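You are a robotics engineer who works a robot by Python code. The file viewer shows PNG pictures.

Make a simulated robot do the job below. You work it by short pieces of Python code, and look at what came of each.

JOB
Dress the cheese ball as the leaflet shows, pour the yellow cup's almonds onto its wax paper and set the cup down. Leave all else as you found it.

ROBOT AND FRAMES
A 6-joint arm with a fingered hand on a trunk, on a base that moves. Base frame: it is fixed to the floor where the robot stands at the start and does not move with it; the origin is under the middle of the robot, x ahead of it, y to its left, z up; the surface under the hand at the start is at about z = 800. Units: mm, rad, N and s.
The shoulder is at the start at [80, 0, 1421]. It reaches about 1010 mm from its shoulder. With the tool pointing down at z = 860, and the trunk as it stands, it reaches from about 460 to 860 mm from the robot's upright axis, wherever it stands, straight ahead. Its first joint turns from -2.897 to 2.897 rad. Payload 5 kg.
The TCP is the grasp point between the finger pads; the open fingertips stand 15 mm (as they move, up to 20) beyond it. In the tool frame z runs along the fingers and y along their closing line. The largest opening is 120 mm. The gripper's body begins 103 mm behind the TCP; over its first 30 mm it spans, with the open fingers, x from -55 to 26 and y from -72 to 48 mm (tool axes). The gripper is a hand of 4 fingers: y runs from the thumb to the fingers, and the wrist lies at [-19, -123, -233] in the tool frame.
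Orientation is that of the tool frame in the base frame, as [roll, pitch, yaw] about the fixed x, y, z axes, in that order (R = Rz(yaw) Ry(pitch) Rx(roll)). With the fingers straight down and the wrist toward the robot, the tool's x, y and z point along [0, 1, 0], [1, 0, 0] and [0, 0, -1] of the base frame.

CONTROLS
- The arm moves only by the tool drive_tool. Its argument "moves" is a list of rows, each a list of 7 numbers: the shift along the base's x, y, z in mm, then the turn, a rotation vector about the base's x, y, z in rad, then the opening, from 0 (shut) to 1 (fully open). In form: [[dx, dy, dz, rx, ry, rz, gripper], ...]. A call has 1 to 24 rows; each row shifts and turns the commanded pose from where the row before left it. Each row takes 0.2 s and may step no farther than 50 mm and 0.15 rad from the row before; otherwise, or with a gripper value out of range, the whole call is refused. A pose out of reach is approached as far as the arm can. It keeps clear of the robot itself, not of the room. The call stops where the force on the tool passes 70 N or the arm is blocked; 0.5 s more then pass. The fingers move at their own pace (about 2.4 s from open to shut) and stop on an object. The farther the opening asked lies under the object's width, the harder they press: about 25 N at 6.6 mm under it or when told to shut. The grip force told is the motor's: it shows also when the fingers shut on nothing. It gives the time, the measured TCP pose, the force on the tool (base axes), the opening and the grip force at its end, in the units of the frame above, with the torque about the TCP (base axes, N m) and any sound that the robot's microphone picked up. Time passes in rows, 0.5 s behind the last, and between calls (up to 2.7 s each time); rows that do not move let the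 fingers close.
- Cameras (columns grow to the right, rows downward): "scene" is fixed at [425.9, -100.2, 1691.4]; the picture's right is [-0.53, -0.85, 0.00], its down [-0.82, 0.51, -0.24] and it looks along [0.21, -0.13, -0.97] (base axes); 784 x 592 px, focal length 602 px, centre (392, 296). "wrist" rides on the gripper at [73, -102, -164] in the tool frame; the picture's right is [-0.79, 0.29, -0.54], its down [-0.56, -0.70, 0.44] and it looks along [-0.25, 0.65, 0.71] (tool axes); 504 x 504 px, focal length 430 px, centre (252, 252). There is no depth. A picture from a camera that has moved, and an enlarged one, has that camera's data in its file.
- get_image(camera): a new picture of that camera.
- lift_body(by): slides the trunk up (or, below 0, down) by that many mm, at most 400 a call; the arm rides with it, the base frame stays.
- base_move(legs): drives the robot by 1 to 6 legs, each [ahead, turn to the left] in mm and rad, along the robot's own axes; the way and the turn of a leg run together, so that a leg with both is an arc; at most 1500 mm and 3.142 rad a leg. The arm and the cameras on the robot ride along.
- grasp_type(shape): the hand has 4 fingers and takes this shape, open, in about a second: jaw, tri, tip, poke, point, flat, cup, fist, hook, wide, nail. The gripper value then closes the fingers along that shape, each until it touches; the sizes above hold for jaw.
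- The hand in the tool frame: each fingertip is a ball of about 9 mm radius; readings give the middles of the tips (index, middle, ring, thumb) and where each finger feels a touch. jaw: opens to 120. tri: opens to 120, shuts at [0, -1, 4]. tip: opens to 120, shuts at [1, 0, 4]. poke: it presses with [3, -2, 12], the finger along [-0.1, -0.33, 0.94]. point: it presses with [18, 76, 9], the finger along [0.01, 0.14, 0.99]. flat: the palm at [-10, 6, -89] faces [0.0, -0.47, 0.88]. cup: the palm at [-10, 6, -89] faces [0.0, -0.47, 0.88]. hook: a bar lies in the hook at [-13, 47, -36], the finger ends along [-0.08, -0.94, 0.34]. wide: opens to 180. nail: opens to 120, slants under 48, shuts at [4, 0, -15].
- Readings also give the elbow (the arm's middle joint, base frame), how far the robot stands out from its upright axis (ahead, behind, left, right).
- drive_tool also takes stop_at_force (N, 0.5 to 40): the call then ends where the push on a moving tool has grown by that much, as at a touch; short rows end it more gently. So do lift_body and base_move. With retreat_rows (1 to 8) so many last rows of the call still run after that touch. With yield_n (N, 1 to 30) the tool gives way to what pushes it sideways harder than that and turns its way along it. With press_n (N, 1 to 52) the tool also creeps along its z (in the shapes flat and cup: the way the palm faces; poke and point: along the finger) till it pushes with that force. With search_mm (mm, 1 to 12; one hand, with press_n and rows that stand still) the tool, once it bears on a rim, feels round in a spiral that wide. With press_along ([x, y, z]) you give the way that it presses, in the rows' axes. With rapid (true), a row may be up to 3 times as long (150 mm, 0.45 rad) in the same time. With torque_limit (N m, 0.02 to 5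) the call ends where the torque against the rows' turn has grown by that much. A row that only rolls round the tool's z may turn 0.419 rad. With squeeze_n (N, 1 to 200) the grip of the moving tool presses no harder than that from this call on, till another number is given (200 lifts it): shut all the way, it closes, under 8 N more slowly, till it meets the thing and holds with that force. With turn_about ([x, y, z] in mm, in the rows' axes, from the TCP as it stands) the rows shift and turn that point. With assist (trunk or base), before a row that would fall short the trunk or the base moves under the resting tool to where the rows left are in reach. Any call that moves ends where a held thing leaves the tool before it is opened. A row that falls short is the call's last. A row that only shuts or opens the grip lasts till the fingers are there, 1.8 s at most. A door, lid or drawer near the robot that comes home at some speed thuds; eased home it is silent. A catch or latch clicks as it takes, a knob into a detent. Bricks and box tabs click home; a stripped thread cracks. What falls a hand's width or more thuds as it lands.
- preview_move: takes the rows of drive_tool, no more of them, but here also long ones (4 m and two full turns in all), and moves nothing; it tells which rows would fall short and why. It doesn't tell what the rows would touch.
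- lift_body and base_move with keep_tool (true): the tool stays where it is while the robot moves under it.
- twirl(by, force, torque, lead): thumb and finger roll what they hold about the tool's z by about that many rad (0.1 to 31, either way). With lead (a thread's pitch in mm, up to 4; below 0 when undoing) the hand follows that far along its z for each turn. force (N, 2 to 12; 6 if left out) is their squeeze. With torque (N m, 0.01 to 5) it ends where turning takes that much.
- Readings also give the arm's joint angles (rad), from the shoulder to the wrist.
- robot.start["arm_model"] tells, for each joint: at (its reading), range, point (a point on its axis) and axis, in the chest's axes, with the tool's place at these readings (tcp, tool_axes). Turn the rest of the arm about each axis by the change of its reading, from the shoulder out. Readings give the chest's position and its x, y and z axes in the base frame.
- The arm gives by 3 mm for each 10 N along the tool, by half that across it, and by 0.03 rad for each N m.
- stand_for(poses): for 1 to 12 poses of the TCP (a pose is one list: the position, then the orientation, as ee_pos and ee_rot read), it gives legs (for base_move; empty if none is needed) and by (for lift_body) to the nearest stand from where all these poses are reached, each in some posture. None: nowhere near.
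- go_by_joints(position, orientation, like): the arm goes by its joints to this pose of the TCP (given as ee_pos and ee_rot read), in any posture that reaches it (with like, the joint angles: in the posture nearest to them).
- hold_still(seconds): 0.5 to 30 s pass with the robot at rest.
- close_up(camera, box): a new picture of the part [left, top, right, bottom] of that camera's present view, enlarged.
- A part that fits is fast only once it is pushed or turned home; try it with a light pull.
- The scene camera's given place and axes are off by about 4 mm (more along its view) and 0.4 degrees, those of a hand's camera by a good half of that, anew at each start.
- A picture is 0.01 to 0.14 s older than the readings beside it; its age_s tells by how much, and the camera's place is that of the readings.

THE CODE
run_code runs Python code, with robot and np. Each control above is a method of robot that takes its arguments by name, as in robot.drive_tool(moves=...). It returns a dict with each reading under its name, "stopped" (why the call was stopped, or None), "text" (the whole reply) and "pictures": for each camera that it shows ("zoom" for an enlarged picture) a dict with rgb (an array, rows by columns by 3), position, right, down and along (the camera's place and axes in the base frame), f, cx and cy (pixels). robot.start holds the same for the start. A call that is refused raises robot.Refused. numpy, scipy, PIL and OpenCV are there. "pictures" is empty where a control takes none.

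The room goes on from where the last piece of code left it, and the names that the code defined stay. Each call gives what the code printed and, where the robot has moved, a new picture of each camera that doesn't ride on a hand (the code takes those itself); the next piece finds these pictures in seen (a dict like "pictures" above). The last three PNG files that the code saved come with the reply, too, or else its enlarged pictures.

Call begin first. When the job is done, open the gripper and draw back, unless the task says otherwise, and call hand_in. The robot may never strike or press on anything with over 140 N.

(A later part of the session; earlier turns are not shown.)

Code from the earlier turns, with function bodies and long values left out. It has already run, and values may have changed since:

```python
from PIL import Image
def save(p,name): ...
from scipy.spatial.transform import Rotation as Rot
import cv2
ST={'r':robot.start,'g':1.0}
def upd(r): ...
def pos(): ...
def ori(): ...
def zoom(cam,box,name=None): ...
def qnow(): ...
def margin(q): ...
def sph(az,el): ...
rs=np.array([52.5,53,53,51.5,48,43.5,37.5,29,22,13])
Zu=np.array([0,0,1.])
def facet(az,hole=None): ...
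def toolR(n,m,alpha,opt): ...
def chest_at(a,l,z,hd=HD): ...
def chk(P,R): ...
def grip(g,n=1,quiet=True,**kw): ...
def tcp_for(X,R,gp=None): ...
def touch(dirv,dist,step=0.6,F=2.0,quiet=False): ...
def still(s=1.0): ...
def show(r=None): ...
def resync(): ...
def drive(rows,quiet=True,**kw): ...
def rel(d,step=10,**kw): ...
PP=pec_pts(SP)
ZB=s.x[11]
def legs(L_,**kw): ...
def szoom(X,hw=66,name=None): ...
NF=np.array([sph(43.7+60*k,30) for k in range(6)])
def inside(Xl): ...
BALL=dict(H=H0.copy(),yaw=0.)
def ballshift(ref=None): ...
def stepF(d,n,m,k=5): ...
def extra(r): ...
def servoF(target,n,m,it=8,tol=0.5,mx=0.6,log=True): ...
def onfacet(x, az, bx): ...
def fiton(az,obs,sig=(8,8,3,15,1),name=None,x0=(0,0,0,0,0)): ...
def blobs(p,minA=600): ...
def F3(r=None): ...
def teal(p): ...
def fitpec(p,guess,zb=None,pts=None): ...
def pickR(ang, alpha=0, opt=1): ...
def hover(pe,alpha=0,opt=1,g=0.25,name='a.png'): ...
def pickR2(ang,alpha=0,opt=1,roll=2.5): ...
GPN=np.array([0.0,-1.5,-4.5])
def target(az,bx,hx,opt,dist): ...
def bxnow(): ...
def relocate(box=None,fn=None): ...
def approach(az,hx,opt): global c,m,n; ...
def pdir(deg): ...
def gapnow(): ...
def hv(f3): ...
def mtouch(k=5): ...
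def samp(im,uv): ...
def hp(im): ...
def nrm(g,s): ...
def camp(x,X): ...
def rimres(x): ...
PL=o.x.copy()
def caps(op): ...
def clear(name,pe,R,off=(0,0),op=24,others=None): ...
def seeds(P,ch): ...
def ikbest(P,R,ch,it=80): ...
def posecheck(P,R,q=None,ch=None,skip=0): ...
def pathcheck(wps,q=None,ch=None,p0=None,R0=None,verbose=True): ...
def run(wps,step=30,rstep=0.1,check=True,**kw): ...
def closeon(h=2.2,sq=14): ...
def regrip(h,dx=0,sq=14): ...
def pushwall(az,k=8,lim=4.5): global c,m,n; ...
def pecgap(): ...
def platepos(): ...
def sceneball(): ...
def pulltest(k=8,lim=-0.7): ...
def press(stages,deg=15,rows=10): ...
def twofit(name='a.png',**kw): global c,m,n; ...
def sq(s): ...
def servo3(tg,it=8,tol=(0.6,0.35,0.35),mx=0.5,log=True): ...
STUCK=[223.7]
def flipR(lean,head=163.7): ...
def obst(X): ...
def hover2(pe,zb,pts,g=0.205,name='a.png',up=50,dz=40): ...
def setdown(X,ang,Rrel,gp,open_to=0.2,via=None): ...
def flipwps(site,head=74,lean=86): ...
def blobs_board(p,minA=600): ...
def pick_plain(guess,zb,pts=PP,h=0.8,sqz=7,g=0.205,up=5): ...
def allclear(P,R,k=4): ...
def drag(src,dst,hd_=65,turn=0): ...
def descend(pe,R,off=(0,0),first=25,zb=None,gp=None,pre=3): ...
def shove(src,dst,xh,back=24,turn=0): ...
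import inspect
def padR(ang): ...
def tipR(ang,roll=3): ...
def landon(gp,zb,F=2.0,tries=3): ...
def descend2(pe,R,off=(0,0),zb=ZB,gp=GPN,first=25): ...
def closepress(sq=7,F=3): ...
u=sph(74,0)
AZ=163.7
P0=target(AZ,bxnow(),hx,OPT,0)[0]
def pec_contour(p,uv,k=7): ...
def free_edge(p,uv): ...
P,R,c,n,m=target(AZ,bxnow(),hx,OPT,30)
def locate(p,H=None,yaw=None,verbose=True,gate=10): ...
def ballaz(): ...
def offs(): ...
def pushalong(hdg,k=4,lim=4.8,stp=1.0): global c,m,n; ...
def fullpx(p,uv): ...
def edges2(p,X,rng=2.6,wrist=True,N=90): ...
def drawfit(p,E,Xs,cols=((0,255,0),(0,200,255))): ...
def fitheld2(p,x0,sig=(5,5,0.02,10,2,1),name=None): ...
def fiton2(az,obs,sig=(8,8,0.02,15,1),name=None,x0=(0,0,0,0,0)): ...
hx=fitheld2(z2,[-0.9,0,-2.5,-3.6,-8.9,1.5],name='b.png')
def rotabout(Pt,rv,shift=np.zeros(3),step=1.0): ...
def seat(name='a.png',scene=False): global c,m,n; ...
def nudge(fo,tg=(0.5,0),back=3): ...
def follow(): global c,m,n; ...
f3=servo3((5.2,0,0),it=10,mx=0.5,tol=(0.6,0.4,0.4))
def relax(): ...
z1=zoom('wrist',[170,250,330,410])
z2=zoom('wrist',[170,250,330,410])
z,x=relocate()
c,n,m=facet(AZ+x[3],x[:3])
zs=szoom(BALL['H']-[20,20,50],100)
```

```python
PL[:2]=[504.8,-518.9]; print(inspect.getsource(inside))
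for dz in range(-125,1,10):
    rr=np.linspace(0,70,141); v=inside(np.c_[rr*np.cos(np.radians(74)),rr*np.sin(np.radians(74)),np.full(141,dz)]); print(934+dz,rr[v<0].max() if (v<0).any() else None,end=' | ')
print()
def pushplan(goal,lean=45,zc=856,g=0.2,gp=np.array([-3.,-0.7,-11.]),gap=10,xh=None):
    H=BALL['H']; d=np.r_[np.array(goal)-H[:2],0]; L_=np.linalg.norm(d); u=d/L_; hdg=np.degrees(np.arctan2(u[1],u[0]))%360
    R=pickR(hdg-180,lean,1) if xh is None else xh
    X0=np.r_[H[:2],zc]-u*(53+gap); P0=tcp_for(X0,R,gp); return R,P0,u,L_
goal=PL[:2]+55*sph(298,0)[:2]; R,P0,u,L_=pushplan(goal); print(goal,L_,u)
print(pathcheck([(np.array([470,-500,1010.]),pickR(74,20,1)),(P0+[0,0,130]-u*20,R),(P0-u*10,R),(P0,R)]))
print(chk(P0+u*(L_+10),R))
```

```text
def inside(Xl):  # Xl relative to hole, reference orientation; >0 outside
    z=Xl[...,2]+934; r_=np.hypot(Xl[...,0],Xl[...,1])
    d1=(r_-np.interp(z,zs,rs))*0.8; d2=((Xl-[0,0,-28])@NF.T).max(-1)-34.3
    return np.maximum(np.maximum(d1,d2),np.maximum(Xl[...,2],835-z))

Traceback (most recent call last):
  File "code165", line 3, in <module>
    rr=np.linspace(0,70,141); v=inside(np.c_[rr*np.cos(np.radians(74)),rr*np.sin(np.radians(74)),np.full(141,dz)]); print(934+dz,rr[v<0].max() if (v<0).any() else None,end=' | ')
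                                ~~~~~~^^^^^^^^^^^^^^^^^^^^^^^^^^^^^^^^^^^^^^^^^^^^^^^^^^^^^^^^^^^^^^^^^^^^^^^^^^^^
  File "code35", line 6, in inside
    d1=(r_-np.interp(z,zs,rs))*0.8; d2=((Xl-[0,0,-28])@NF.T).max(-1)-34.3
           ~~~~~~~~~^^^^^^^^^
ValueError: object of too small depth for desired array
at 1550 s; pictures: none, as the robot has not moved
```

```python
import linecache,re
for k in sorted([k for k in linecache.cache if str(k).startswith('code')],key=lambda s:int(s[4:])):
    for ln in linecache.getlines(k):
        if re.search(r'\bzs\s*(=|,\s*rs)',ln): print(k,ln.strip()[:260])
print(rs)
```

```text
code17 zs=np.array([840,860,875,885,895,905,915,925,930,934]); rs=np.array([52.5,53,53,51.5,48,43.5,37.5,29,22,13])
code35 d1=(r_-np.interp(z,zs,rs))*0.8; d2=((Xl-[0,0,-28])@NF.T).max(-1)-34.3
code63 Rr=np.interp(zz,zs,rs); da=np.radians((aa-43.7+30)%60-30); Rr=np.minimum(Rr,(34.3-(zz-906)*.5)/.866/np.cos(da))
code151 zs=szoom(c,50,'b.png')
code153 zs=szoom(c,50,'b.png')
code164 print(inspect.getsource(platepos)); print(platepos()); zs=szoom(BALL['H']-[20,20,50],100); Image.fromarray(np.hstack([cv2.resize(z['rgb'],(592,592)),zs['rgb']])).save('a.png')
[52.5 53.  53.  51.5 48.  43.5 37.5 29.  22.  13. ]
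at 1550 s; pictures: none, as the robot has not moved
```

```python
ZS_=np.array([840,860,875,885,895,905,915,925,930,934]); RS_=np.array([52.5,53,53,51.5,48,43.5,37.5,29,22,13]); zs=ZS_
def inside(Xl):
    z=Xl[...,2]+934; r_=np.hypot(Xl[...,0],Xl[...,1])
    d1=(r_-np.interp(z,ZS_,RS_))*0.8; d2=((Xl-[0,0,-28])@NF.T).max(-1)-34.3
    return np.maximum(np.maximum(d1,d2),np.maximum(Xl[...,2],835-z))
def pushplan(goal,lean=45,zc=854,gp=np.array([-3.,-0.7,-11.]),gap=10,xh=None):
    H=BALL['H']; d=np.r_[np.array(goal)-H[:2],0]; L_=np.linalg.norm(d); u=d/L_; hdg=np.degrees(np.arctan2(u[1],u[0]))%360
    R=pickR(hdg-180,lean,1) if xh is None else xh
    X0=np.r_[H[:2],zc]-u*(53+gap); P0=tcp_for(X0,R,gp); return R,P0,u,L_
goal=PL[:2]+55*sph(298,0)[:2]; R,P0,u,L_=pushplan(goal); print(goal,L_,u)
print(pathcheck([(np.array([470,-500,1010.]),pickR(74,20,1)),(P0+[0,0,130]-u*20,R),(P0-u*10,R),(P0,R)]))
print(chk(P0+u*(L_+10),R))
for a_ in (-49,0,40,65):
  for l_ in (-557,-400):
    for z_ in (1300,1400):
        q=ikbest(P0,R,chest_at(a_,l_,z_)); print(a_,l_,z_,None if q is None else (round(margin(q),2),q.round(2)))
```

```text
[ 530.621 -567.462] 79.88101234135802 [-0.282 -0.959  0.   ]
 wp [ 470. -500. 1010.] ok True margin 0.26 minJ2 0.24 jump 0.11 (85, 'iDIP', 'ball') [-0.55  0.48  0.    1.76 -0.59 -1.75  0.18]
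 wp [ 576. -417.  974.] ok True margin 0.29 minJ2 0.53 jump 0.36 (66, 'iDIP', 'ball') [-0.74  0.98  0.    0.55 -0.97 -1.49  0.53]
 wp [ 573. -426.  844.] ok False margin 0.11 minJ2 1.01 jump 0.22 (10, 'ring', 'ball') [-0.73  1.01  0.    0.15 -1.02 -1.25  0.84]
 wp [ 570. -436.  844.] ok False margin 0.11 minJ2 1.00 jump 0.01 (1, 'ring', 'ball') [-0.72  1.    0.    0.15 -1.02 -1.24  0.84]
False
(True, 0.62)
-49 -557 1300 (0.55, array([-0.72,  0.92,  0.  ,  0.58, -0.97, -1.45,  0.54]))
-49 -557 1400 None
-49 -400 1300 (0.54, array([-0.52,  0.57,  0.  ,  1.24, -0.91, -1.47,  0.17]))
-49 -400 1400 (0.72, array([-0.52,  0.58,  0.  ,  0.93, -0.96, -1.29,  0.42]))
0 -557 1300 (0.42, array([-0.77,  0.75,  0.  ,  0.92, -0.97, -1.58,  0.44]))
0 -557 1400 (0.29, array([-0.77,  0.9 ,  0.  ,  0.32, -1.01, -1.34,  0.81]))
0 -400 1300 (0.46, array([-0.56,  0.46,  0.  ,  1.43, -0.92, -1.55,  0.14]))
0 -400 1400 (0.63, array([-0.56,  0.44,  0.  ,  1.16, -0.95, -1.38,  0.37]))
40 -557 1300 (0.34, array([-0.81,  0.65,  0.  ,  1.09, -0.98, -1.67,  0.39]))
40 -557 1400 (0.52, array([-0.81,  0.69,  0.  ,  0.73, -0.98, -1.48,  0.66]))
40 -400 1300 (0.4, array([-0.6 ,  0.38,  0.  ,  1.56, -0.94, -1.61,  0.12]))
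40 -400 1400 (0.56, array([-0.6 ,  0.35,  0.  ,  1.31, -0.95, -1.45,  0.35]))
65 -557 1300 (0.29, array([-0.84,  0.6 ,  0.  ,  1.19, -0.99, -1.71,  0.37]))
65 -557 1400 (0.46, array([-0.84,  0.62,  0.  ,  0.86, -0.97, -1.54,  0.63]))
65 -400 1300 (0.36, array([-0.63,  0.33,  0.  ,  1.64, -0.95, -1.65,  0.11]))
65 -400 1400 (0.52, array([-0.63,  0.29,  0.  ,  1.39, -0.95, -1.48,  0.34]))
at 1550 s; pictures: none, as the robot has not moved
```

```python
r=legs([[100,0]]); r=upd(robot.grasp_type(shape='tip')); resync(); grip(0.03,3)
GPT=np.array([-6,-0.5,15.])
R,P0,u,L_=pushplan(goal,lean=44,zc=853,gp=GPT,gap=10)
wps=[(np.array([490,-500,1010.]),pickR(74,20,1)),(P0+[0,0,125]-u*15,R),(P0-u*10,R),(P0,R)]
print(pathcheck(wps+[(P0+u*9,R)]))
```

```text
base [  52.291 -556.492    0.   ] -15.928226704636888 None
 wp [ 490. -500. 1010.] ok True margin 0.14 minJ2 0.20 jump 0.10 (79, 'iDIP', 'ball') [-0.66  0.35  0.    1.99 -0.66 -1.87  0.19]
 wp [ 580. -402.  985.] ok True margin 0.15 minJ2 0.39 jump 0.19 (74, 'iDIP', 'ball') [-0.86  0.71  0.    1.12 -0.98 -1.75  0.37]
 wp [ 578. -407.  860.] ok True margin 0.29 minJ2 0.69 jump 0.09 (32, 'ring', 'ball') [-0.86  0.72  0.    0.74 -0.96 -1.53  0.67]
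 wp [ 576. -416.  860.] ok True margin 0.46 minJ2 0.68 jump 0.06 (23, 'ring', 'ball') [-0.85  0.68  0.    0.8  -0.96 -1.54  0.64]
 wp [ 573. -425.  860.] ok True margin 0.46 minJ2 0.66 jump 0.05 (16, 'ring', 'ball') [-0.84  0.66  0.    0.86 -0.96 -1.55  0.62]
True
at 1557 s; pictures: scene
```

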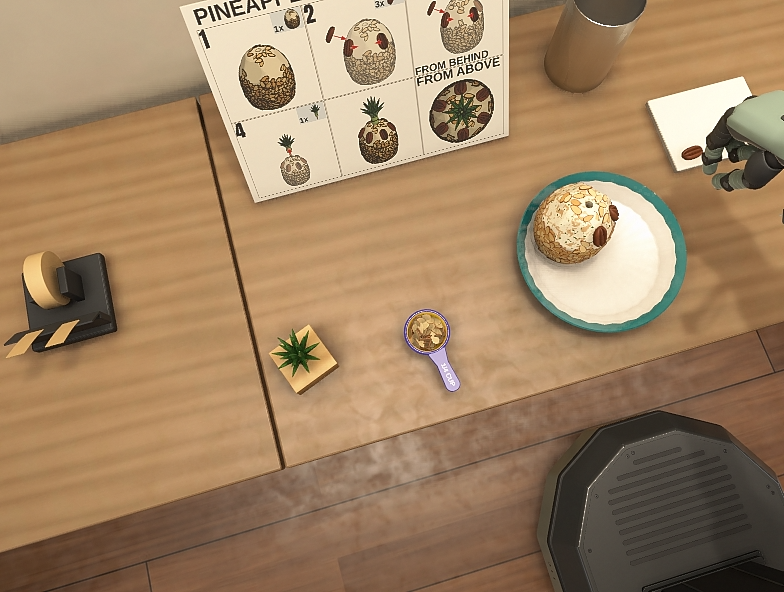

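```python
run(wps,step=20,rstep=0.08); r=still(0.5); show()
z=zoom('wrist',[130,130,410,410],'a.png'); x,ni=locate(z)
```

```text
wp [ 490. -500. 1010.] ok True margin 0.14 minJ2 0.20 jump 0.10 (79, 'iDIP', 'ball') [-0.66  0.35  0.    1.99 -0.66 -1.87  0.19]
 wp [ 580. -402.  985.] ok True margin 0.15 minJ2 0.39 jump 0.19 (74, 'iDIP', 'ball') [-0.86  0.71  0.    1.12 -0.98 -1.75  0.37]
 wp [ 578. -407.  860.] ok True margin 0.29 minJ2 0.69 jump 0.09 (32, 'ring', 'ball') [-0.86  0.72  0.    0.74 -0.96 -1.53  0.67]
 wp [ 576. -416.  860.] ok True margin 0.46 minJ2 0.68 jump 0.06 (23, 'ring', 'ball') [-0.85  0.68  0.    0.8  -0.96 -1.54  0.64]
[574.7, -415.7, 858.8] F [-0.06, -0.17, 0.14] op 4.6 gf 0.1 (array([ 2.3, 10.9,  5.3]), array([ -0.1, -12.2,   3.1])) touch None None
locate: no matches
at 1564 s; pictures: scene, a.png
```

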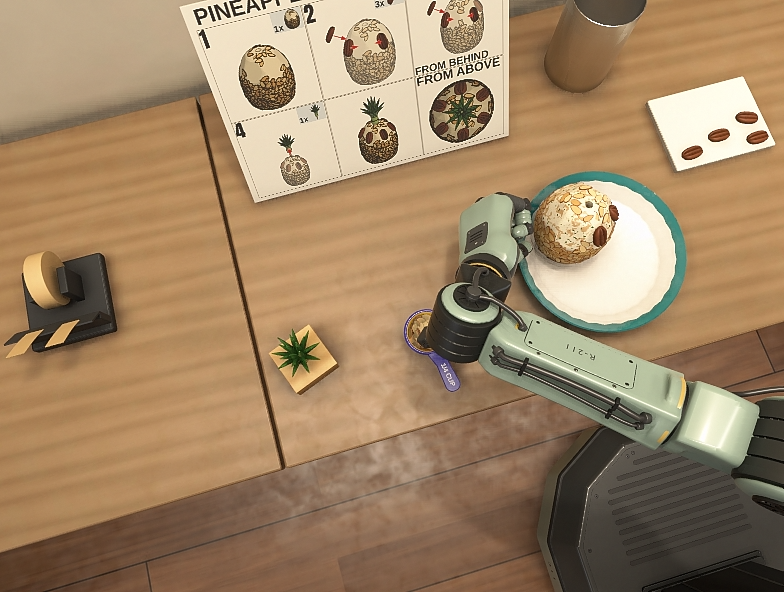

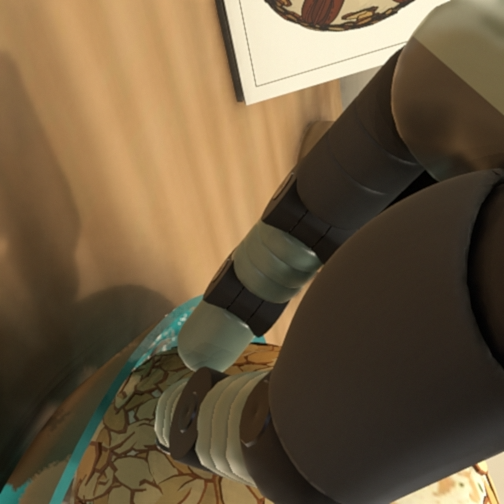

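```python
SOFF=np.array([-1,7,8.])
def sball(guess=None,gate=14,upd_=True,verbose=False):
    H=BALL['H'] if guess is None else guess
    z_=szoom(H-[0,0,35]); x,ni=locate(z_,H=np.r_[H[:2],934]+SOFF,gate=gate,verbose=verbose)
    if ni<40: print('scene: only',ni); return None
    # slide along the ray to the known height
    d=x[:3]-z_['position']; Hs=x[:3]+d*((934+SOFF[2]-x[2])/d[2])-SOFF
    if upd_: BALL['H']=Hs; BALL['yaw']=x[3]
    return np.r_[Hs,x[3]].round(1),ni
print(sball(upd_=False,verbose=True),BALL)
```

```text
locate [ 553.4 -487.7  943.    14.1] inliers 1343 of 1771 med 0.19
(array([ 554.6, -495.2,  934. ,   14.1]), np.int64(1343)) {'H': array([ 553.151, -490.824,  933.196]), 'yaw': np.float64(14.285452062586735)}
at 1564 s; pictures: 1747_zoom.png
```

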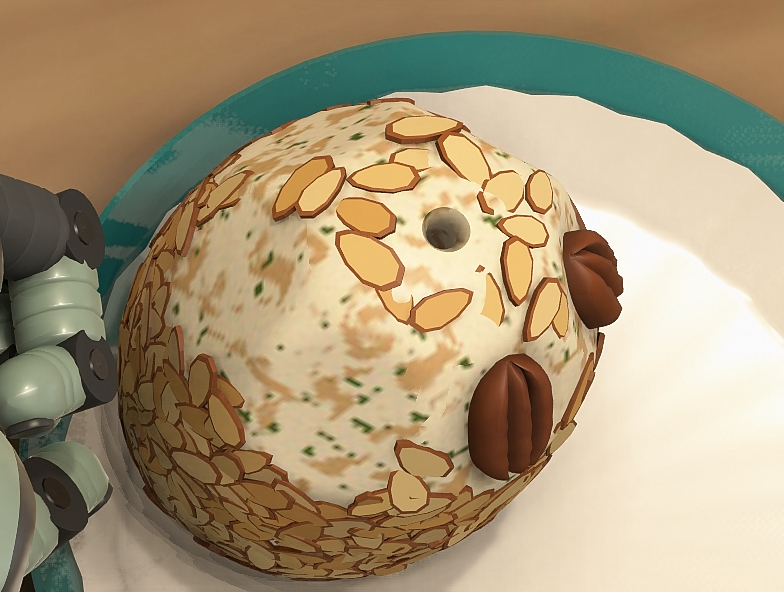

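```python
SOFF=np.array([0,4.5,8.])
def pushball(goal,R,gp,stp=12,yawgoal=None,tol=3,k=10):
    for i in range(k):
        H=BALL['H'].copy(); d=np.r_[goal-H[:2],0]; L_=np.linalg.norm(d)
        if L_<tol: break
        u_=d/L_; s=min(stp,L_); T=ST['C']+ST['CR'].apply(gp); lat=np.cross(Zu,u_); e=(T-H)@lat
        want=0 if yawgoal is None else np.clip((BALL['yaw']-yawgoal)*0.5,-6,6)
        mv=u_*s+lat*np.clip(want-e,-3,3); N=int(np.ceil(s/1.5))
        r=drive([list(mv/N)+[0,0,0,ST['g']]]*N+[[0,0,0,0,0,0,ST['g']]]*2,stop_at_force=6.5); Fm=np.array(r.get('mean force',r['ft_force']))
        print(i,sball(H+u_*s*0.8),'lat %.1f'%e,'F',Fm.round(1),ballaz(),r.get('touch'))
        if r['stopped'] or -Fm@u_>5: break
sball(); r=touch(u,16,step=0.8,F=2.2,quiet=True); r=still(0.5); show(); print((ST['C']+ST['CR'].apply(GPT)-BALL['H'])@u)
pushball(goal,R,GPT,k=3)
```

```text
clock:1569.8 | ee_pos:[571.2, -430.9, 861.2] | ee_rot:[-3.141, 0.769, 1.284] | ft_force:[0.8, 0.9, 0.2] | moment:[-0.04, 0.0, 0.0] | opening:5.3 | grip_force:0.1 | joint angles:[-0.829, 0.642, 0.0, 0.881, -0.96, -1.552, 0.6] | elbow:[209.1, -430.8, 1097.6] | STOP: stopped in row 20: the force on the tool changed by as much as was asked; the commanded pose now lies on the row's line, as far along as the tool got
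    touch: [-, -, -, [-7.3, -15.0, 14.7]] / joints allow a turn about the tool's z of: [0.349, -1.745] / stopped in row 20: the force on the tool changed by as much as was asked; the commanded pose now lies on the row's line, as far along as the tool got
[571.1, -430.6, 861.1] F [-0.1, 0.77, -0.12] op 3.9 gf 0.1 (array([ 2.3, 10.9,  5.3]), array([  0.3, -11.5,   4.3])) touch [None, None, None, [-7.2, -13.8, 14.3]] None
-49.46121263598749
0 (array([ 553.4, -505. ,  934. ,   15.1]), np.int64(1296)) lat -1.6 F [ 0.   2.8 -1. ] (50.5, 15.9) [None, None, None, [-7.7, -13.7, 14.0]]
1 (array([ 553. , -516.8,  934. ,   16.2]), np.int64(1193)) lat -5.7 F [-0.2  2.6  0.2] (48.2, 2.5) None
2 (array([ 551.1, -527.5,  934. ,   13. ]), np.int64(1298)) lat -9.7 F [1.5 2.5 0. ] (47.1, 349.4) [[-4.9, 12.3, 14.2], None, None, [-7.2, -14.7, 15.2]]
at 1578 s; pictures: scene, 1752_zoom.png, 1754_zoom.png, 1756_zoom.png
```

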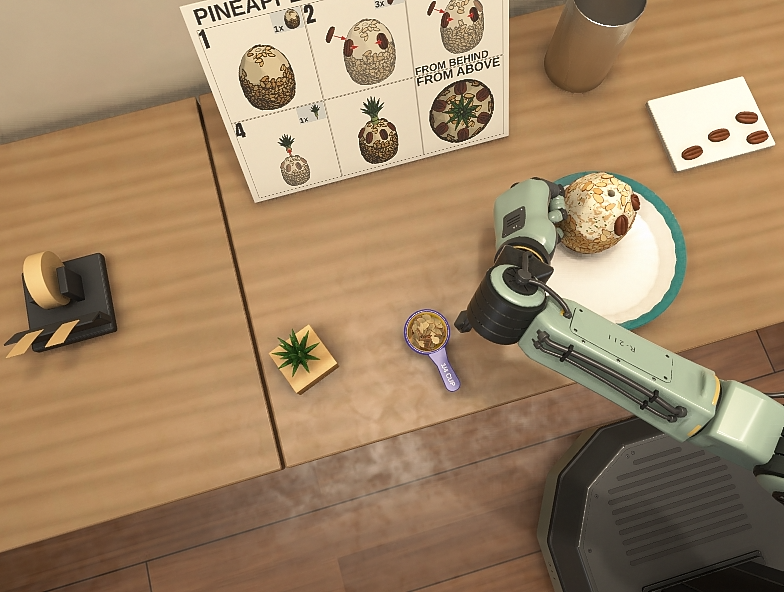

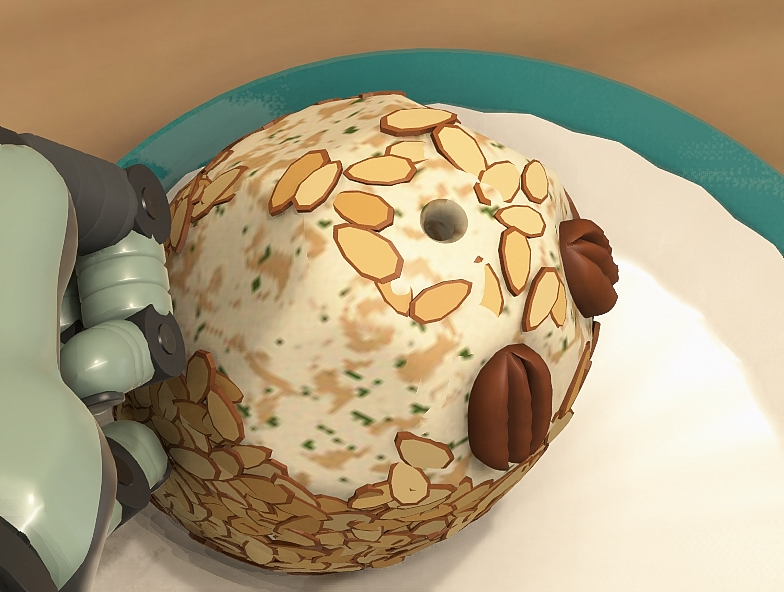

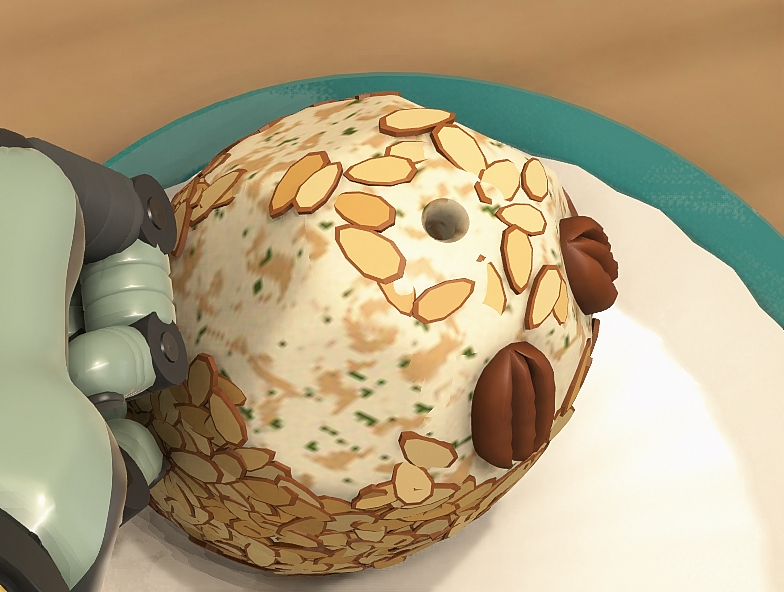

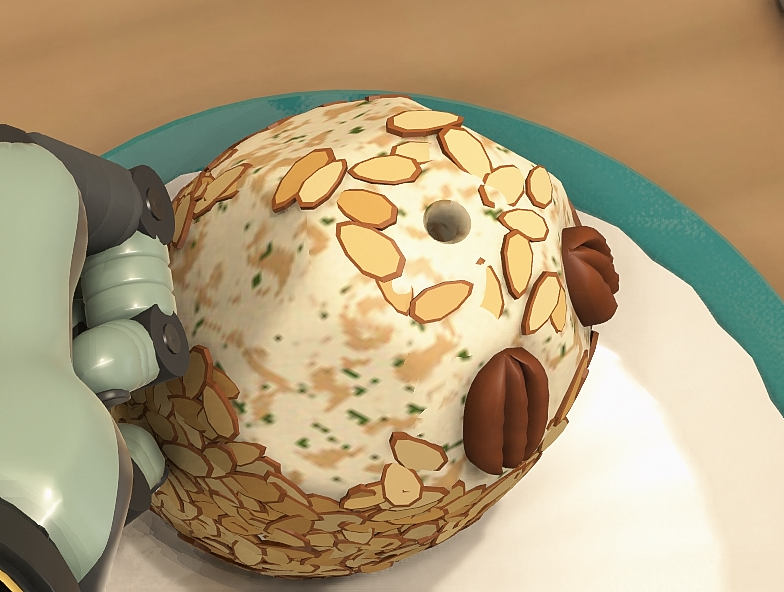

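```python
def pushball(goal,gp,stp=10,tol=3,k=10,lean=44,turn=True):
    for i in range(k):
        H=BALL['H'].copy(); d=np.r_[goal-H[:2],0]; L_=np.linalg.norm(d)
        if L_<tol: break
        u_=d/L_; s=min(stp,L_); T=ST['C']+ST['CR'].apply(gp); lat=np.cross(Zu,u_); e=(T-H)@lat
        mv=u_*s+lat*np.clip(-e,-4,4); N=int(np.ceil(s/1.5))
        yv=ST['CR'].apply([0,1,0]); da=0
        if turn and L_>15: da=np.clip(np.arcsin(np.clip(np.cross(yv,lat)[2]*np.sign(yv@lat),-1,1)),-0.06,0.06)
        Rz=Rot.from_rotvec(Zu*da); mv=mv+(ST['CR'].apply(gp)-(Rz*ST['CR']).apply(gp))
        r=drive([list(mv/N)+[0,0,da/N,ST['g']]]*N+[[0,0,0,0,0,0,ST['g']]]*2,stop_at_force=6.5); Fm=np.array(r.get('mean force',r['ft_force']))
        print(i,sball(H+u_*s*0.8),'lat %.1f'%e,'F',Fm.round(1),ballaz(),[t_ is not None for t_ in (r.get('touch') or [])],posecheck(pos(),ori()))
        if r['stopped'] or -Fm@u_>4.8: break
pushball(PL[:2]+56*sph(297,0)[:2],GPT,k=7,tol=1.5); save(szoom(BALL['H']-[0,0,35],90),'a.png')
```

```text
0 (array([ 548. , -539.3,  934. ,   11.7]), np.int64(1279)) lat -11.6 F [0.4 2.5 0.2] (47.8, 334.7) [True, False, False, False] (9, 'ring', 'ball')
1 (array([ 544.6, -548.9,  934. ,    8.7]), np.int64(1354)) lat -13.7 F [ 1.2  2.7 -0.2] (49.9, 323.0) [True, False, False, False] (10, 'ring', 'ball')
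2 (array([ 539.3, -559.3,  934. ,    6.8]), np.int64(1372)) lat -15.6 F [1.4 2.8 0.1] (53.1, 310.5) [True, False, False, False] (10, 'ring', 'ball')
3 (array([ 532.6, -565.7,  934. ,    6.4]), np.int64(1426)) lat -19.6 F [0.8 5.  0.1] (54.5, 300.7) [True, False, False, True] (10, 'ring', 'ball')
4 (array([ 530.2, -570.6,  934. ,    6.6]), np.int64(1388)) lat -11.1 F [-1.2  7.3  1.1] (57.6, 296.2) [False, False, False, True] (11, 'ring', 'ball')
at 1588 s; pictures: scene, a.png
```

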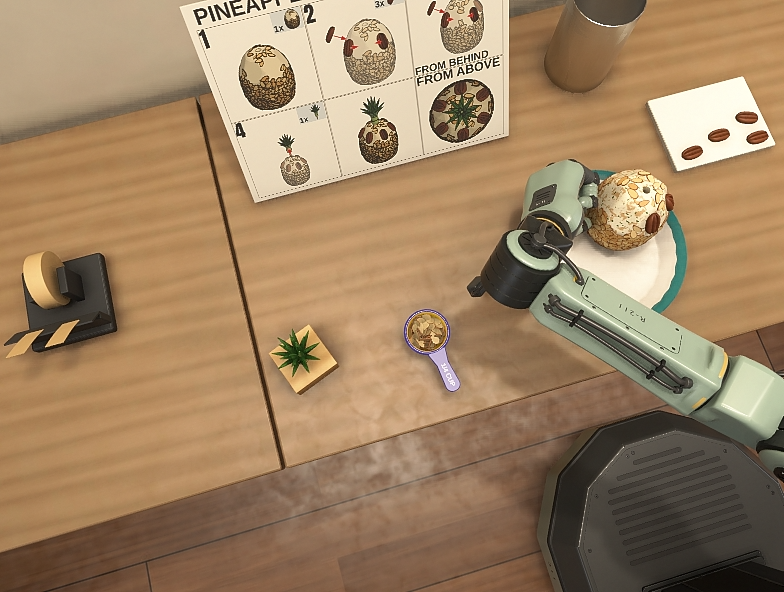

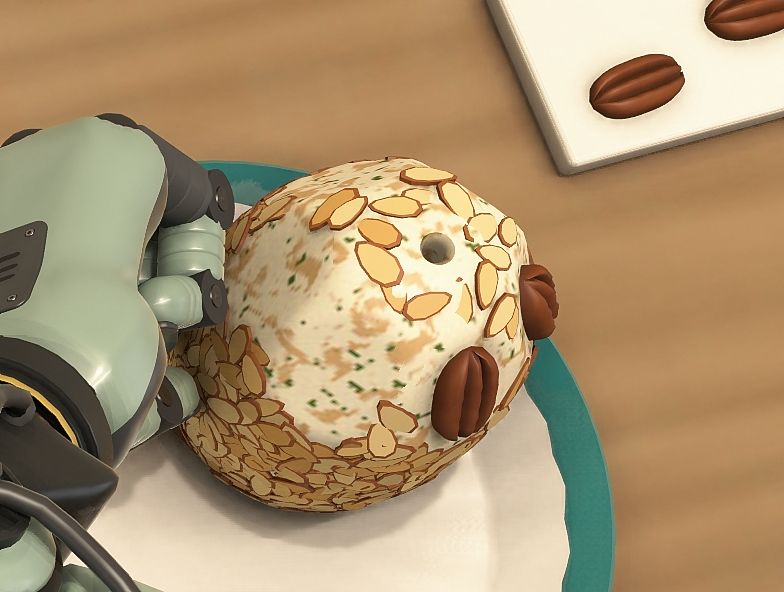

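```python
bk=sph(70,0); r=rel(bk*8,step=1.5); r=rel(bk*15+[0,0,5],step=4); print(sball(),ballaz())
run([(ST['C']+bk*5+[0,0,150],None),(np.array([520,-600,1020.]),pickR(74,10,1)),(np.array([540,-760,960.]),pickR(74))],step=25,rstep=0.08)
r=upd(robot.grasp_type(shape='nail')); resync(); print(platepos(),sball())
pe=hover2(np.array([560,-747,74.]),ZB,PP,up=30,g=0.205); Rt=pickR2(pe[2],6,-1,1.5); print(posecheck(tcp_for(np.r_[pe[:2],ZB],Rt,GPN),Rt,qnow()))
```

```text
(array([ 531.2, -569.6,  934. ,    4.6]), np.int64(1593)) (57.2, 297.5)
 wp [ 569. -488. 1015.] ok True margin 0.15 minJ2 0.63 jump 0.08 (42, 'ring', 'ball') [-0.74  0.68  0.    1.27 -1.02 -1.86  0.29]
 wp [ 520. -600. 1020.] ok True margin 0.15 minJ2 0.35 jump 0.16 (97, 'iDIP', 'ball') [-0.34  0.35  0.    2.04 -0.35 -1.8   0.1 ]
 wp [ 540. -760.  960.] ok True margin 0.25 minJ2 0.33 jump 0.07 (96, 'tIP', 'ball') [ 0.09  0.35  0.    1.83  0.05 -1.54 -0.07]
[ 506.4 -521.2] (array([ 531.2, -569.6,  934. ,    4.6]), np.int64(1637))
 wp [ 548. -766.  877.] ok True margin 0.53 minJ2 0.29 jump 0.06 (90, 'iDIP', 'table') [ 0.09  0.29  0.    1.66  0.06 -1.31 -0.09]
 wp [ 548. -766.  847.] ok True margin 0.74 minJ2 0.28 jump 0.04 (60, 'iDIP', 'table') [ 0.09  0.28  0.    1.59  0.06 -1.23 -0.1 ]
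pecan [ 560.787 -747.331   79.156] 0.1352793319398181
(20, 'tIP', 'table')
at 1603 s; pictures: scene, a.png
```

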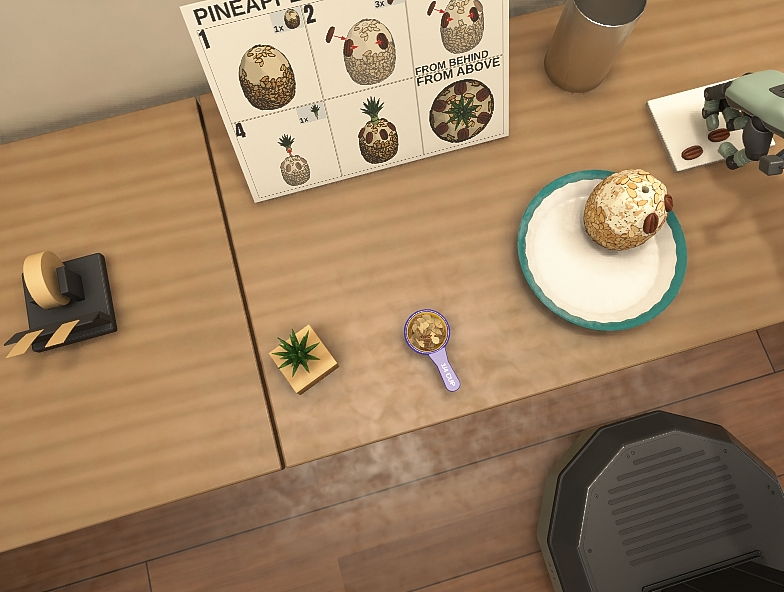

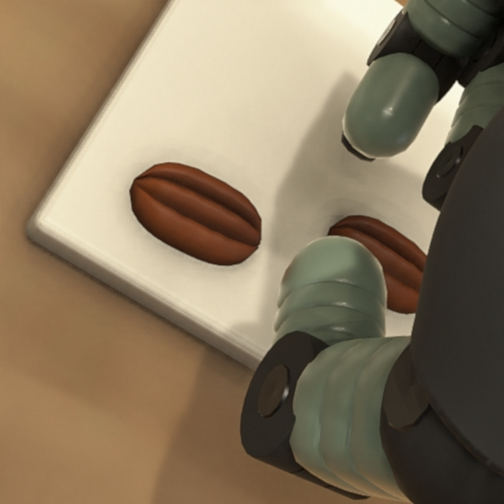

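```python
PL[:2]=[506.4,-521.2]
def pickproud(pe,Rt,zb=ZB,h=2.2,off=(0,0)):
    global hx
    tz=descend2(pe,Rt,zb=zb,gp=GPN,off=off); assert tz<zb+2.5,'not down'
    z1,z2=closeon(h,10); assert ST['r']['opening']>6,'missed'
    hx=fitheld2(z2,[0,-0.5,-2.5,-2,-7,1.5],name='b.png'); return hx
pickproud(pe,Rt)
AZ=103.7;OPT=-1
P,R,c,n,m=target(AZ,bxnow(),hx,OPT,30); P0=target(AZ,bxnow(),hx,OPT,0)[0]
wps=[(ST['C']+[0,0,130],None),(np.array([545,-650,1020.]),pickR(85)),(np.array([525,-520,1030.]),toolR(n,m,45,-1)),(P+n*30+[0,0,15],R),(P,R)]; print(pathcheck(wps+[(P0,R)]))
```

```text
clock:1611.9 | ee_pos:[562.0, -747.5, 804.6] | ee_rot:[3.114, -0.106, 1.378] | ft_force:[-0.5, -0.1, 1.7] | moment:[0.0, 0.03, 0.0] | opening:24.5 | grip_force:0.1 | joint angles:[0.117, 0.283, 0.0, 1.44, 0.237, -1.082, -0.208] | elbow:[109.0, -629.6, 1017.1] | STOP: stopped in row 21: the force on the tool changed by as much as was asked; the commanded pose now lies on the row's line, as far along as the tool got
    touch: [-, -, -, [-1.9, -15.8, -7.0]] / joints allow a turn about the tool's z of: [2.094, -1.396] / stopped in row 21: the force on the tool changed by as much as was asked; the commanded pose now lies on the row's line, as far along as the tool got
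[562.1, -747.3, 804.3] F [-0.35, 0.22, 1.21] op 25.3 gf 0.0 (array([  3.2,  20.7, -15.3]), array([  1.2, -23. , -17.2])) touch [None, None, None, [-3.5, -20.6, -6.9]] None
tool point z 808.7318878853902
[562.5, -746.1, 807.9] F [-0.56, -0.27, 0.17] op 12.4 gf 6.3 (array([  5.1,  14.7, -14.5]), array([  2.1, -18.1, -16.8])) touch [[-1.2, 6.7, -7.3], None, None, [-2.2, -10.5, -7.8]] None
[562.5, -746.1, 808.1] F [0.47, -0.4, 0.38] op 10.5 gf 10.2 (array([  4.6,  14.3, -14.3]), array([  1.6, -18.3, -16.5])) touch [[-0.5, 7.2, -6.0], None, None, [-2.1, -11.1, -6.7]] None
[563.3, -744.9, 818.0] F [0.15, 0.13, -0.19] op 10.4 gf 10.2 (array([  4.6,  14.3, -14.3]), array([  1.6, -18.3, -16.5])) touch [[-0.5, 7.1, -6.0], None, None, [-3.4, -10.7, -5.9]] None
held [-2.89  1.26 -2.5  -2.52 -6.92  1.53  0.3 ] 49 0.08
 wp [ 562. -747.  947.] ok True margin 0.55 minJ2 0.29 jump 0.06 (52, 'tIP', 'table') [ 0.12  0.36  0.    1.75  0.21 -1.46 -0.12]
 wp [ 545. -650. 1020.] ok True margin 0.28 minJ2 0.36 jump 0.06 (108, 'tIP', 'ball') [-0.09  0.39  0.    1.98  0.06 -1.72 -0.07]
 wp [ 525. -520. 1030.] ok True margin 0.26 minJ2 0.35 jump 0.05 (105, 'tIP', 'ball') [-0.41  0.35  0.    2.08 -0.09 -1.74 -0.33]
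 wp [ 502. -483.  947.] ok True margin 0.33 minJ2 0.11 jump 0.12 (76, 'iDIP', 'ball') [-0.83  0.11  0.    1.87 -0.91 -1.32 -0.16]
 wp [ 510. -508.  917.] ok True margin 0.73 minJ2 0.08 jump 0.05 (40, 'iDIP', 'ball') [-0.77  0.08  0.    1.81 -0.9  -1.22 -0.13]
 wp [ 518. -533.  902.] ok True margin 0.77 minJ2 0.06 jump 0.04 (14, 'iDIP', 'ball') [-0.71  0.06  0.    1.79 -0.88 -1.15 -0.13]
True
at 1620 s; pictures: scene, b.png
```

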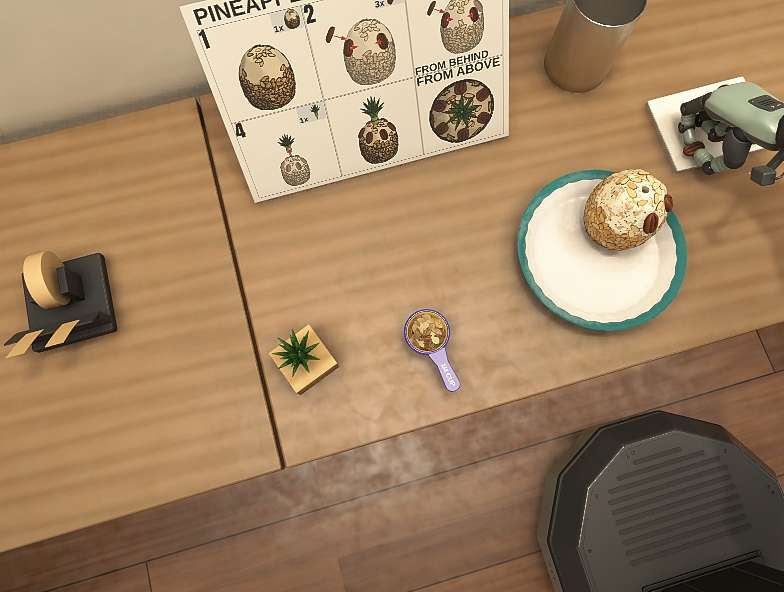

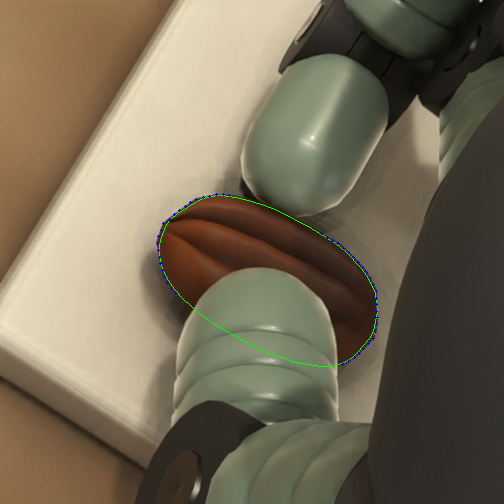

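```python
run(wps,step=20,rstep=0.08); r=still(0.5); show()
hx=fitheld2(zoom('wrist',[170,250,330,410]),hx)
z,x=approach(AZ,hx,OPT); show(); fo=seat()
```

```text
wp [ 562. -747.  947.] ok True margin 0.55 minJ2 0.29 jump 0.06 (52, 'tIP', 'table') [ 0.12  0.36  0.    1.75  0.21 -1.46 -0.12]
 wp [ 545. -650. 1020.] ok True margin 0.28 minJ2 0.36 jump 0.06 (108, 'tIP', 'ball') [-0.09  0.39  0.    1.98  0.06 -1.72 -0.07]
 wp [ 525. -520. 1030.] ok True margin 0.26 minJ2 0.35 jump 0.05 (105, 'tIP', 'ball') [-0.41  0.35  0.    2.08 -0.09 -1.74 -0.33]
 wp [ 502. -483.  947.] ok True margin 0.33 minJ2 0.11 jump 0.12 (76, 'iDIP', 'ball') [-0.83  0.11  0.    1.87 -0.91 -1.32 -0.16]
 wp [ 510. -508.  917.] ok True margin 0.73 minJ2 0.08 jump 0.05 (40, 'iDIP', 'ball') [-0.77  0.08  0.    1.81 -0.9  -1.22 -0.13]
[511.0, -506.9, 916.8] F [0.02, -0.19, -0.08] op 10.3 gf 9.9 (array([  4.6,  14.3, -14.3]), array([  2.3, -18.7, -15.8])) touch [[-1.0, 7.5, -6.8], None, None, [-1.5, -10.6, -5.5]] None
held [-2.81  0.71 -2.5  -2.18 -6.67  1.52  0.28] 47 0.11
locate [ 532.6 -569.5  932.9    4.6] inliers 1104 of 1248 med 0.3
locate [ 532.8 -569.6  932.7    4.4] inliers 887 of 1044 med 0.32
clock:1636.1 | ee_pos:[520.0, -532.6, 900.2] | ee_rot:[3.06, 0.936, 1.829] | ft_force:[-1.1, -0.4, -0.9] | moment:[-0.01, -0.01, -0.02] | opening:9.6 | grip_force:9.7 | joint angles:[-0.703, 0.07, 0.0, 1.765, -0.887, -1.134, -0.127] | elbow:[32.6, -546.9, 994.7] | STOP: stopped in row 17: the force on the tool changed by as much as was asked; the commanded pose now lies on the row's line, as far along as the tool got
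    touch: [[-0.3, 7.4, -5.9], -, -, [-0.6, -12.6, -6.5]] / joints allow a turn about the tool's z of: [2.269, -1.92] / stopped in row 17: the force on the tool changed by as much as was asked; the commanded pose now lies on the row's line, as far along as the tool got
[ 0.61 -0.86 -1.22]
locate [ 531.2 -568.2  933.6    4.3] inliers 739 of 870 med 0.34
off n,m,t -2.480362617675224 -0.41200447290367925 0.964959971671709
[520.1, -532.6, 900.2] F [-1.46, 0.53, -0.44] op 9.7 gf 10.2 (array([  4.9,  13.1, -14.2]), array([  3.2, -19.1, -15.7])) touch [[-0.6, 6.9, -5.7], None, None, [-1.4, -11.6, -6.7]] None
locate [ 531.3 -568.3  933.5    4.4] inliers 706 of 833 med 0.32
on flat m,t,n,spin,pitch [-3.8 -0.6  0.  -2.7  0.1  0.1] [47] 0.1
at 1637 s; pictures: scene, a.png
```

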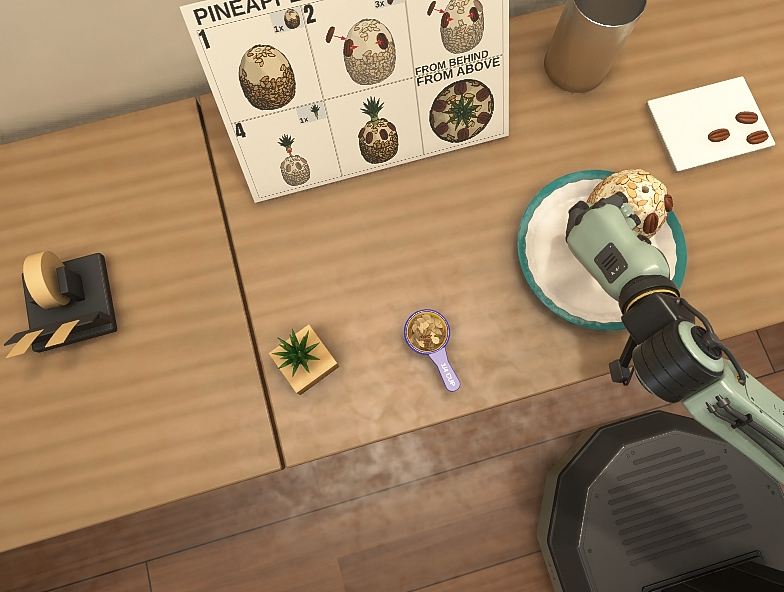

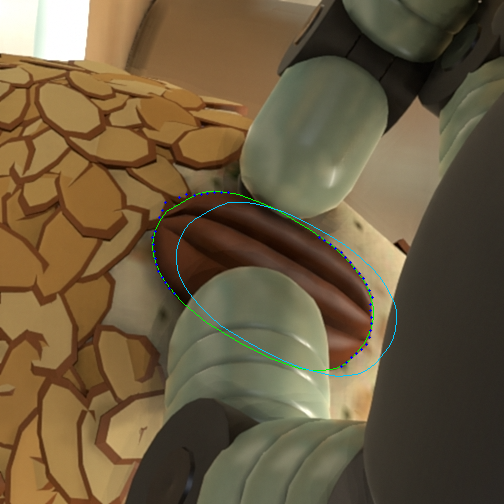

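```python
nudge(fo,tg=(0.6,0)); fo=seat(); print(offs())
```

```text
clock:1642.4 | ee_pos:[522.7, -535.9, 902.8] | ee_rot:[3.12, 0.939, 1.888] | ft_force:[-0.3, 0.5, 0.3] | moment:[-0.02, 0.0, 0.0] | opening:9.7 | grip_force:10.1 | joint angles:[-0.693, 0.079, 0.0, 1.778, -0.852, -1.157, -0.188] | elbow:[36.6, -547.4, 996.2] | STOP: stopped in row 10: the force on the tool changed by as much as was asked; the commanded pose now lies on the row's line, as far along as the tool got
    touch: [[-1.4, 7.1, -6.0], -, -, [-2.1, -12.0, -6.4]] / joints allow a turn about the tool's z of: [2.094, -1.92] / stopped in row 10: the force on the tool changed by as much as was asked; the commanded pose now lies on the row's line, as far along as the tool got
clock:1644.4 | ee_pos:[522.9, -535.9, 902.7] | ee_rot:[3.12, 0.939, 1.888] | ft_force:[0.0, 0.1, 0.9] | moment:[0.01, -0.01, 0.01] | opening:9.6 | grip_force:10.3 | joint angles:[-0.693, 0.08, 0.0, 1.778, -0.852, -1.157, -0.188] | elbow:[36.6, -547.4, 996.2] | STOP: stopped in row 2: the force on the tool changed by as much as was asked; the commanded pose now lies on the row's line, as far along as the tool got
    touch: [[-0.7, 6.9, -5.8], -, -, [0.0, -12.5, -6.9]] / joints allow a turn about the tool's z of: [2.269, -1.92] / stopped in row 2: the force on the tool changed by as much as was asked; the commanded pose now lies on the row's line, as far along as the tool got
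clock:1646.8 | ee_pos:[523.1, -536.0, 902.6] | ee_rot:[3.12, 0.939, 1.888] | ft_force:[-0.2, -0.9, -0.6] | moment:[0.01, 0.0, -0.03] | opening:10.3 | grip_force:9.8 | joint angles:[-0.693, 0.08, 0.0, 1.777, -0.852, -1.157, -0.188] | elbow:[36.6, -547.4, 996.2] | STOP: stopped in row 4: the force on the tool changed by as much as was asked; the commanded pose now lies on the row's line, as far along as the tool got
    touch: [[-0.6, 6.9, -7.0], -, -, [-2.9, -11.5, -6.2]] / joints allow a turn about the tool's z of: [2.094, -1.92] / stopped in row 4: the force on the tool changed by as much as was asked; the commanded pose now lies on the row's line, as far along as the tool got
[ 0.42 -0.38 -0.06]
locate [ 532.7 -569.3  933.5    4.3] inliers 805 of 939 med 0.3
on flat m,t,n,spin,pitch [ 1.8 -0.7  0.   4.8 -0.   0. ] [48] 0.1
[-3.7  3.   1.8]
at 1648 s; pictures: scene, a.png
```

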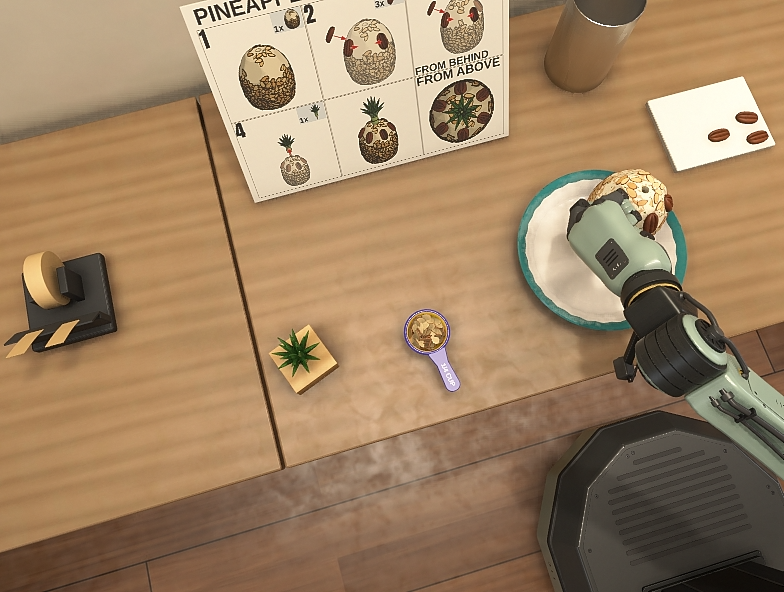

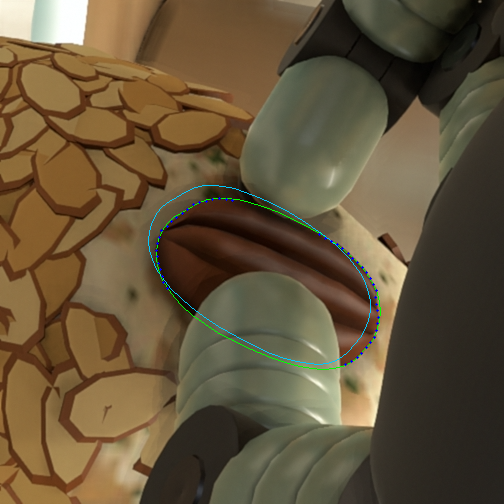

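```python
nudge(fo,tg=(0.9,0),back=2.5); f3=servo3((3,0,0),it=6,log=False); print(f3); fo=seat(); print(offs())
```

```text
clock:1652.7 | ee_pos:[522.6, -535.8, 901.1] | ee_rot:[3.018, 0.931, 1.776] | ft_force:[-1.4, -0.1, 0.0] | moment:[-0.03, 0.01, 0.01] | opening:10.2 | grip_force:9.9 | joint angles:[-0.703, 0.072, 0.0, 1.765, -0.906, -1.134, -0.094] | elbow:[31.4, -544.5, 992.3] | STOP: stopped in row 9: the force on the tool changed by as much as was asked; the commanded pose now lies on the row's line, as far along as the tool got
    touch: [[-1.3, 7.4, -6.4], -, -, [-2.0, -11.7, -6.5]] / joints allow a turn about the tool's z of: [1.92, -1.92] / stopped in row 9: the force on the tool changed by as much as was asked; the commanded pose now lies on the row's line, as far along as the tool got
clock:1654.9 | ee_pos:[522.8, -535.6, 901.2] | ee_rot:[3.018, 0.931, 1.776] | ft_force:[0.6, 0.4, -0.4] | moment:[-0.04, 0.03, 0.04] | opening:10.0 | grip_force:10.0 | joint angles:[-0.703, 0.072, 0.0, 1.763, -0.908, -1.134, -0.094] | elbow:[35.4, -547.8, 995.2] | STOP: stopped in row 3: the force on the tool changed by as much as was asked; the commanded pose now lies on the row's line, as far along as the tool got
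    touch: [[-1.8, 7.4, -6.9], -, -, [-1.6, -12.0, -5.7]] / joints allow a turn about the tool's z of: [1.92, -1.92] / stopped in row 3: the force on the tool changed by as much as was asked; the commanded pose now lies on the row's line, as far along as the tool got
[ 0.76  0.44 -0.19]
[2.727 1.381 1.037]
locate [ 533.4 -568.8  932.9    4.3] inliers 717 of 837 med 0.3
on flat m,t,n,spin,pitch [-0.2  0.4  0.  -4.   0.1  0.1] [48] 0.09
[-3.6  3.3  0.3]
at 1665 s; pictures: scene, a.png
```

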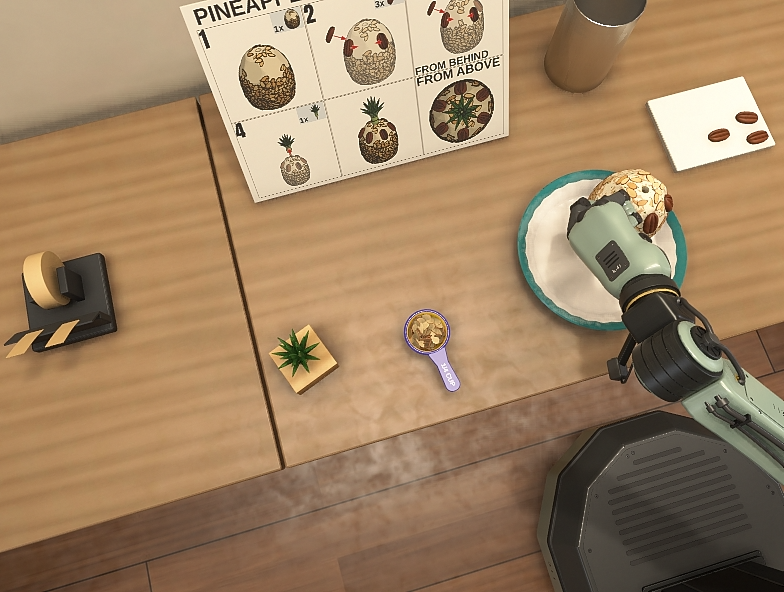

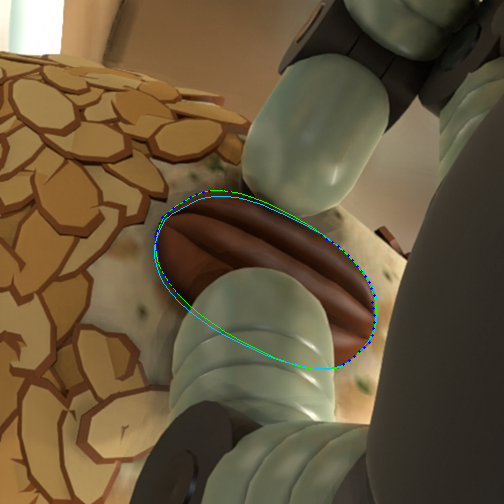

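```python
for Fn in (5,7):
    f3=servo3((Fn,0,0),it=10,tol=(0.6,0.45,0.45)); print('->',f3.round(2),pos())
r=still(3); print(F3(),r['opening'],r['grip_force']); fo=seat(); print(ballaz())
```

```text
[ 0.5  -0.26 -0.12] [3.53 1.07 0.72] 11.2
    [ 0.37 -0.18 -0.12] [ 5.1   0.15 -0.63] 11.0
    [-0.  -0.   0.1] [ 5.1   0.33 -0.53] 11.0
    [-0.   -0.06  0.09] [ 5.23 -0.05 -0.58] 11.2
    [-0.   0.   0.1] [ 5.    0.2  -0.53] 11.2
    [-0.   -0.    0.09] [ 4.7   0.24 -0.82] 11.2
    [ 0.   -0.    0.14] [ 4.26 -0.79 -0.85] 11.1
    [0.19 0.13 0.14] [ 4.39 -1.09 -0.96] 11.1
    [0.15 0.18 0.16] [ 4.36  0.15 -0.28] 11.1
    [ 0.16 -0.    0.05] [ 4.3   0.03 -0.52] 11.1
-> [ 4.3   0.03 -0.52] [ 523.9 -536.1  901.8]
    [ 0.5 -0.   0. ] [4.48 0.17 0.92] 11.1
    [ 0.5  -0.   -0.15] [ 5.39 -0.63 -0.98] 11.2
    [0.4  0.1  0.16] [ 5.75  0.95 -1.23] 11.2
    [ 0.31 -0.16  0.2 ] [ 5.76  1.14 -1.24] 11.2
    [ 0.31 -0.19  0.21] [ 6.77  1.03 -0.58] 11.2
    [ 0.   -0.17  0.1 ] [ 5.78 -0.79 -1.06] 11.2
    [0.3  0.13 0.18] [ 4.89 -0.32 -0.25] 10.7
    [0.5  0.05 0.  ] [ 4.29 -0.37 -0.61] 10.9
    [0.5  0.06 0.1 ] [ 6.43  0.84 -0.5 ] 10.9
    [ 0.14 -0.14  0.08] [ 6.68  1.06 -0.36] 10.9
-> [ 6.68  1.06 -0.36] [ 523.  -537.8  901.1]
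[ 6.24  1.07 -0.  ] 11.0 10.1
locate [ 530.7 -569.9  932.5    4.9] inliers 702 of 818 med 0.33
on flat m,t,n,spin,pitch [-0.2  0.3  0.  -4.4  0.1  0. ] [47] 0.08
(54.4, 296.6)
at 1697 s; pictures: scene, a.png
```

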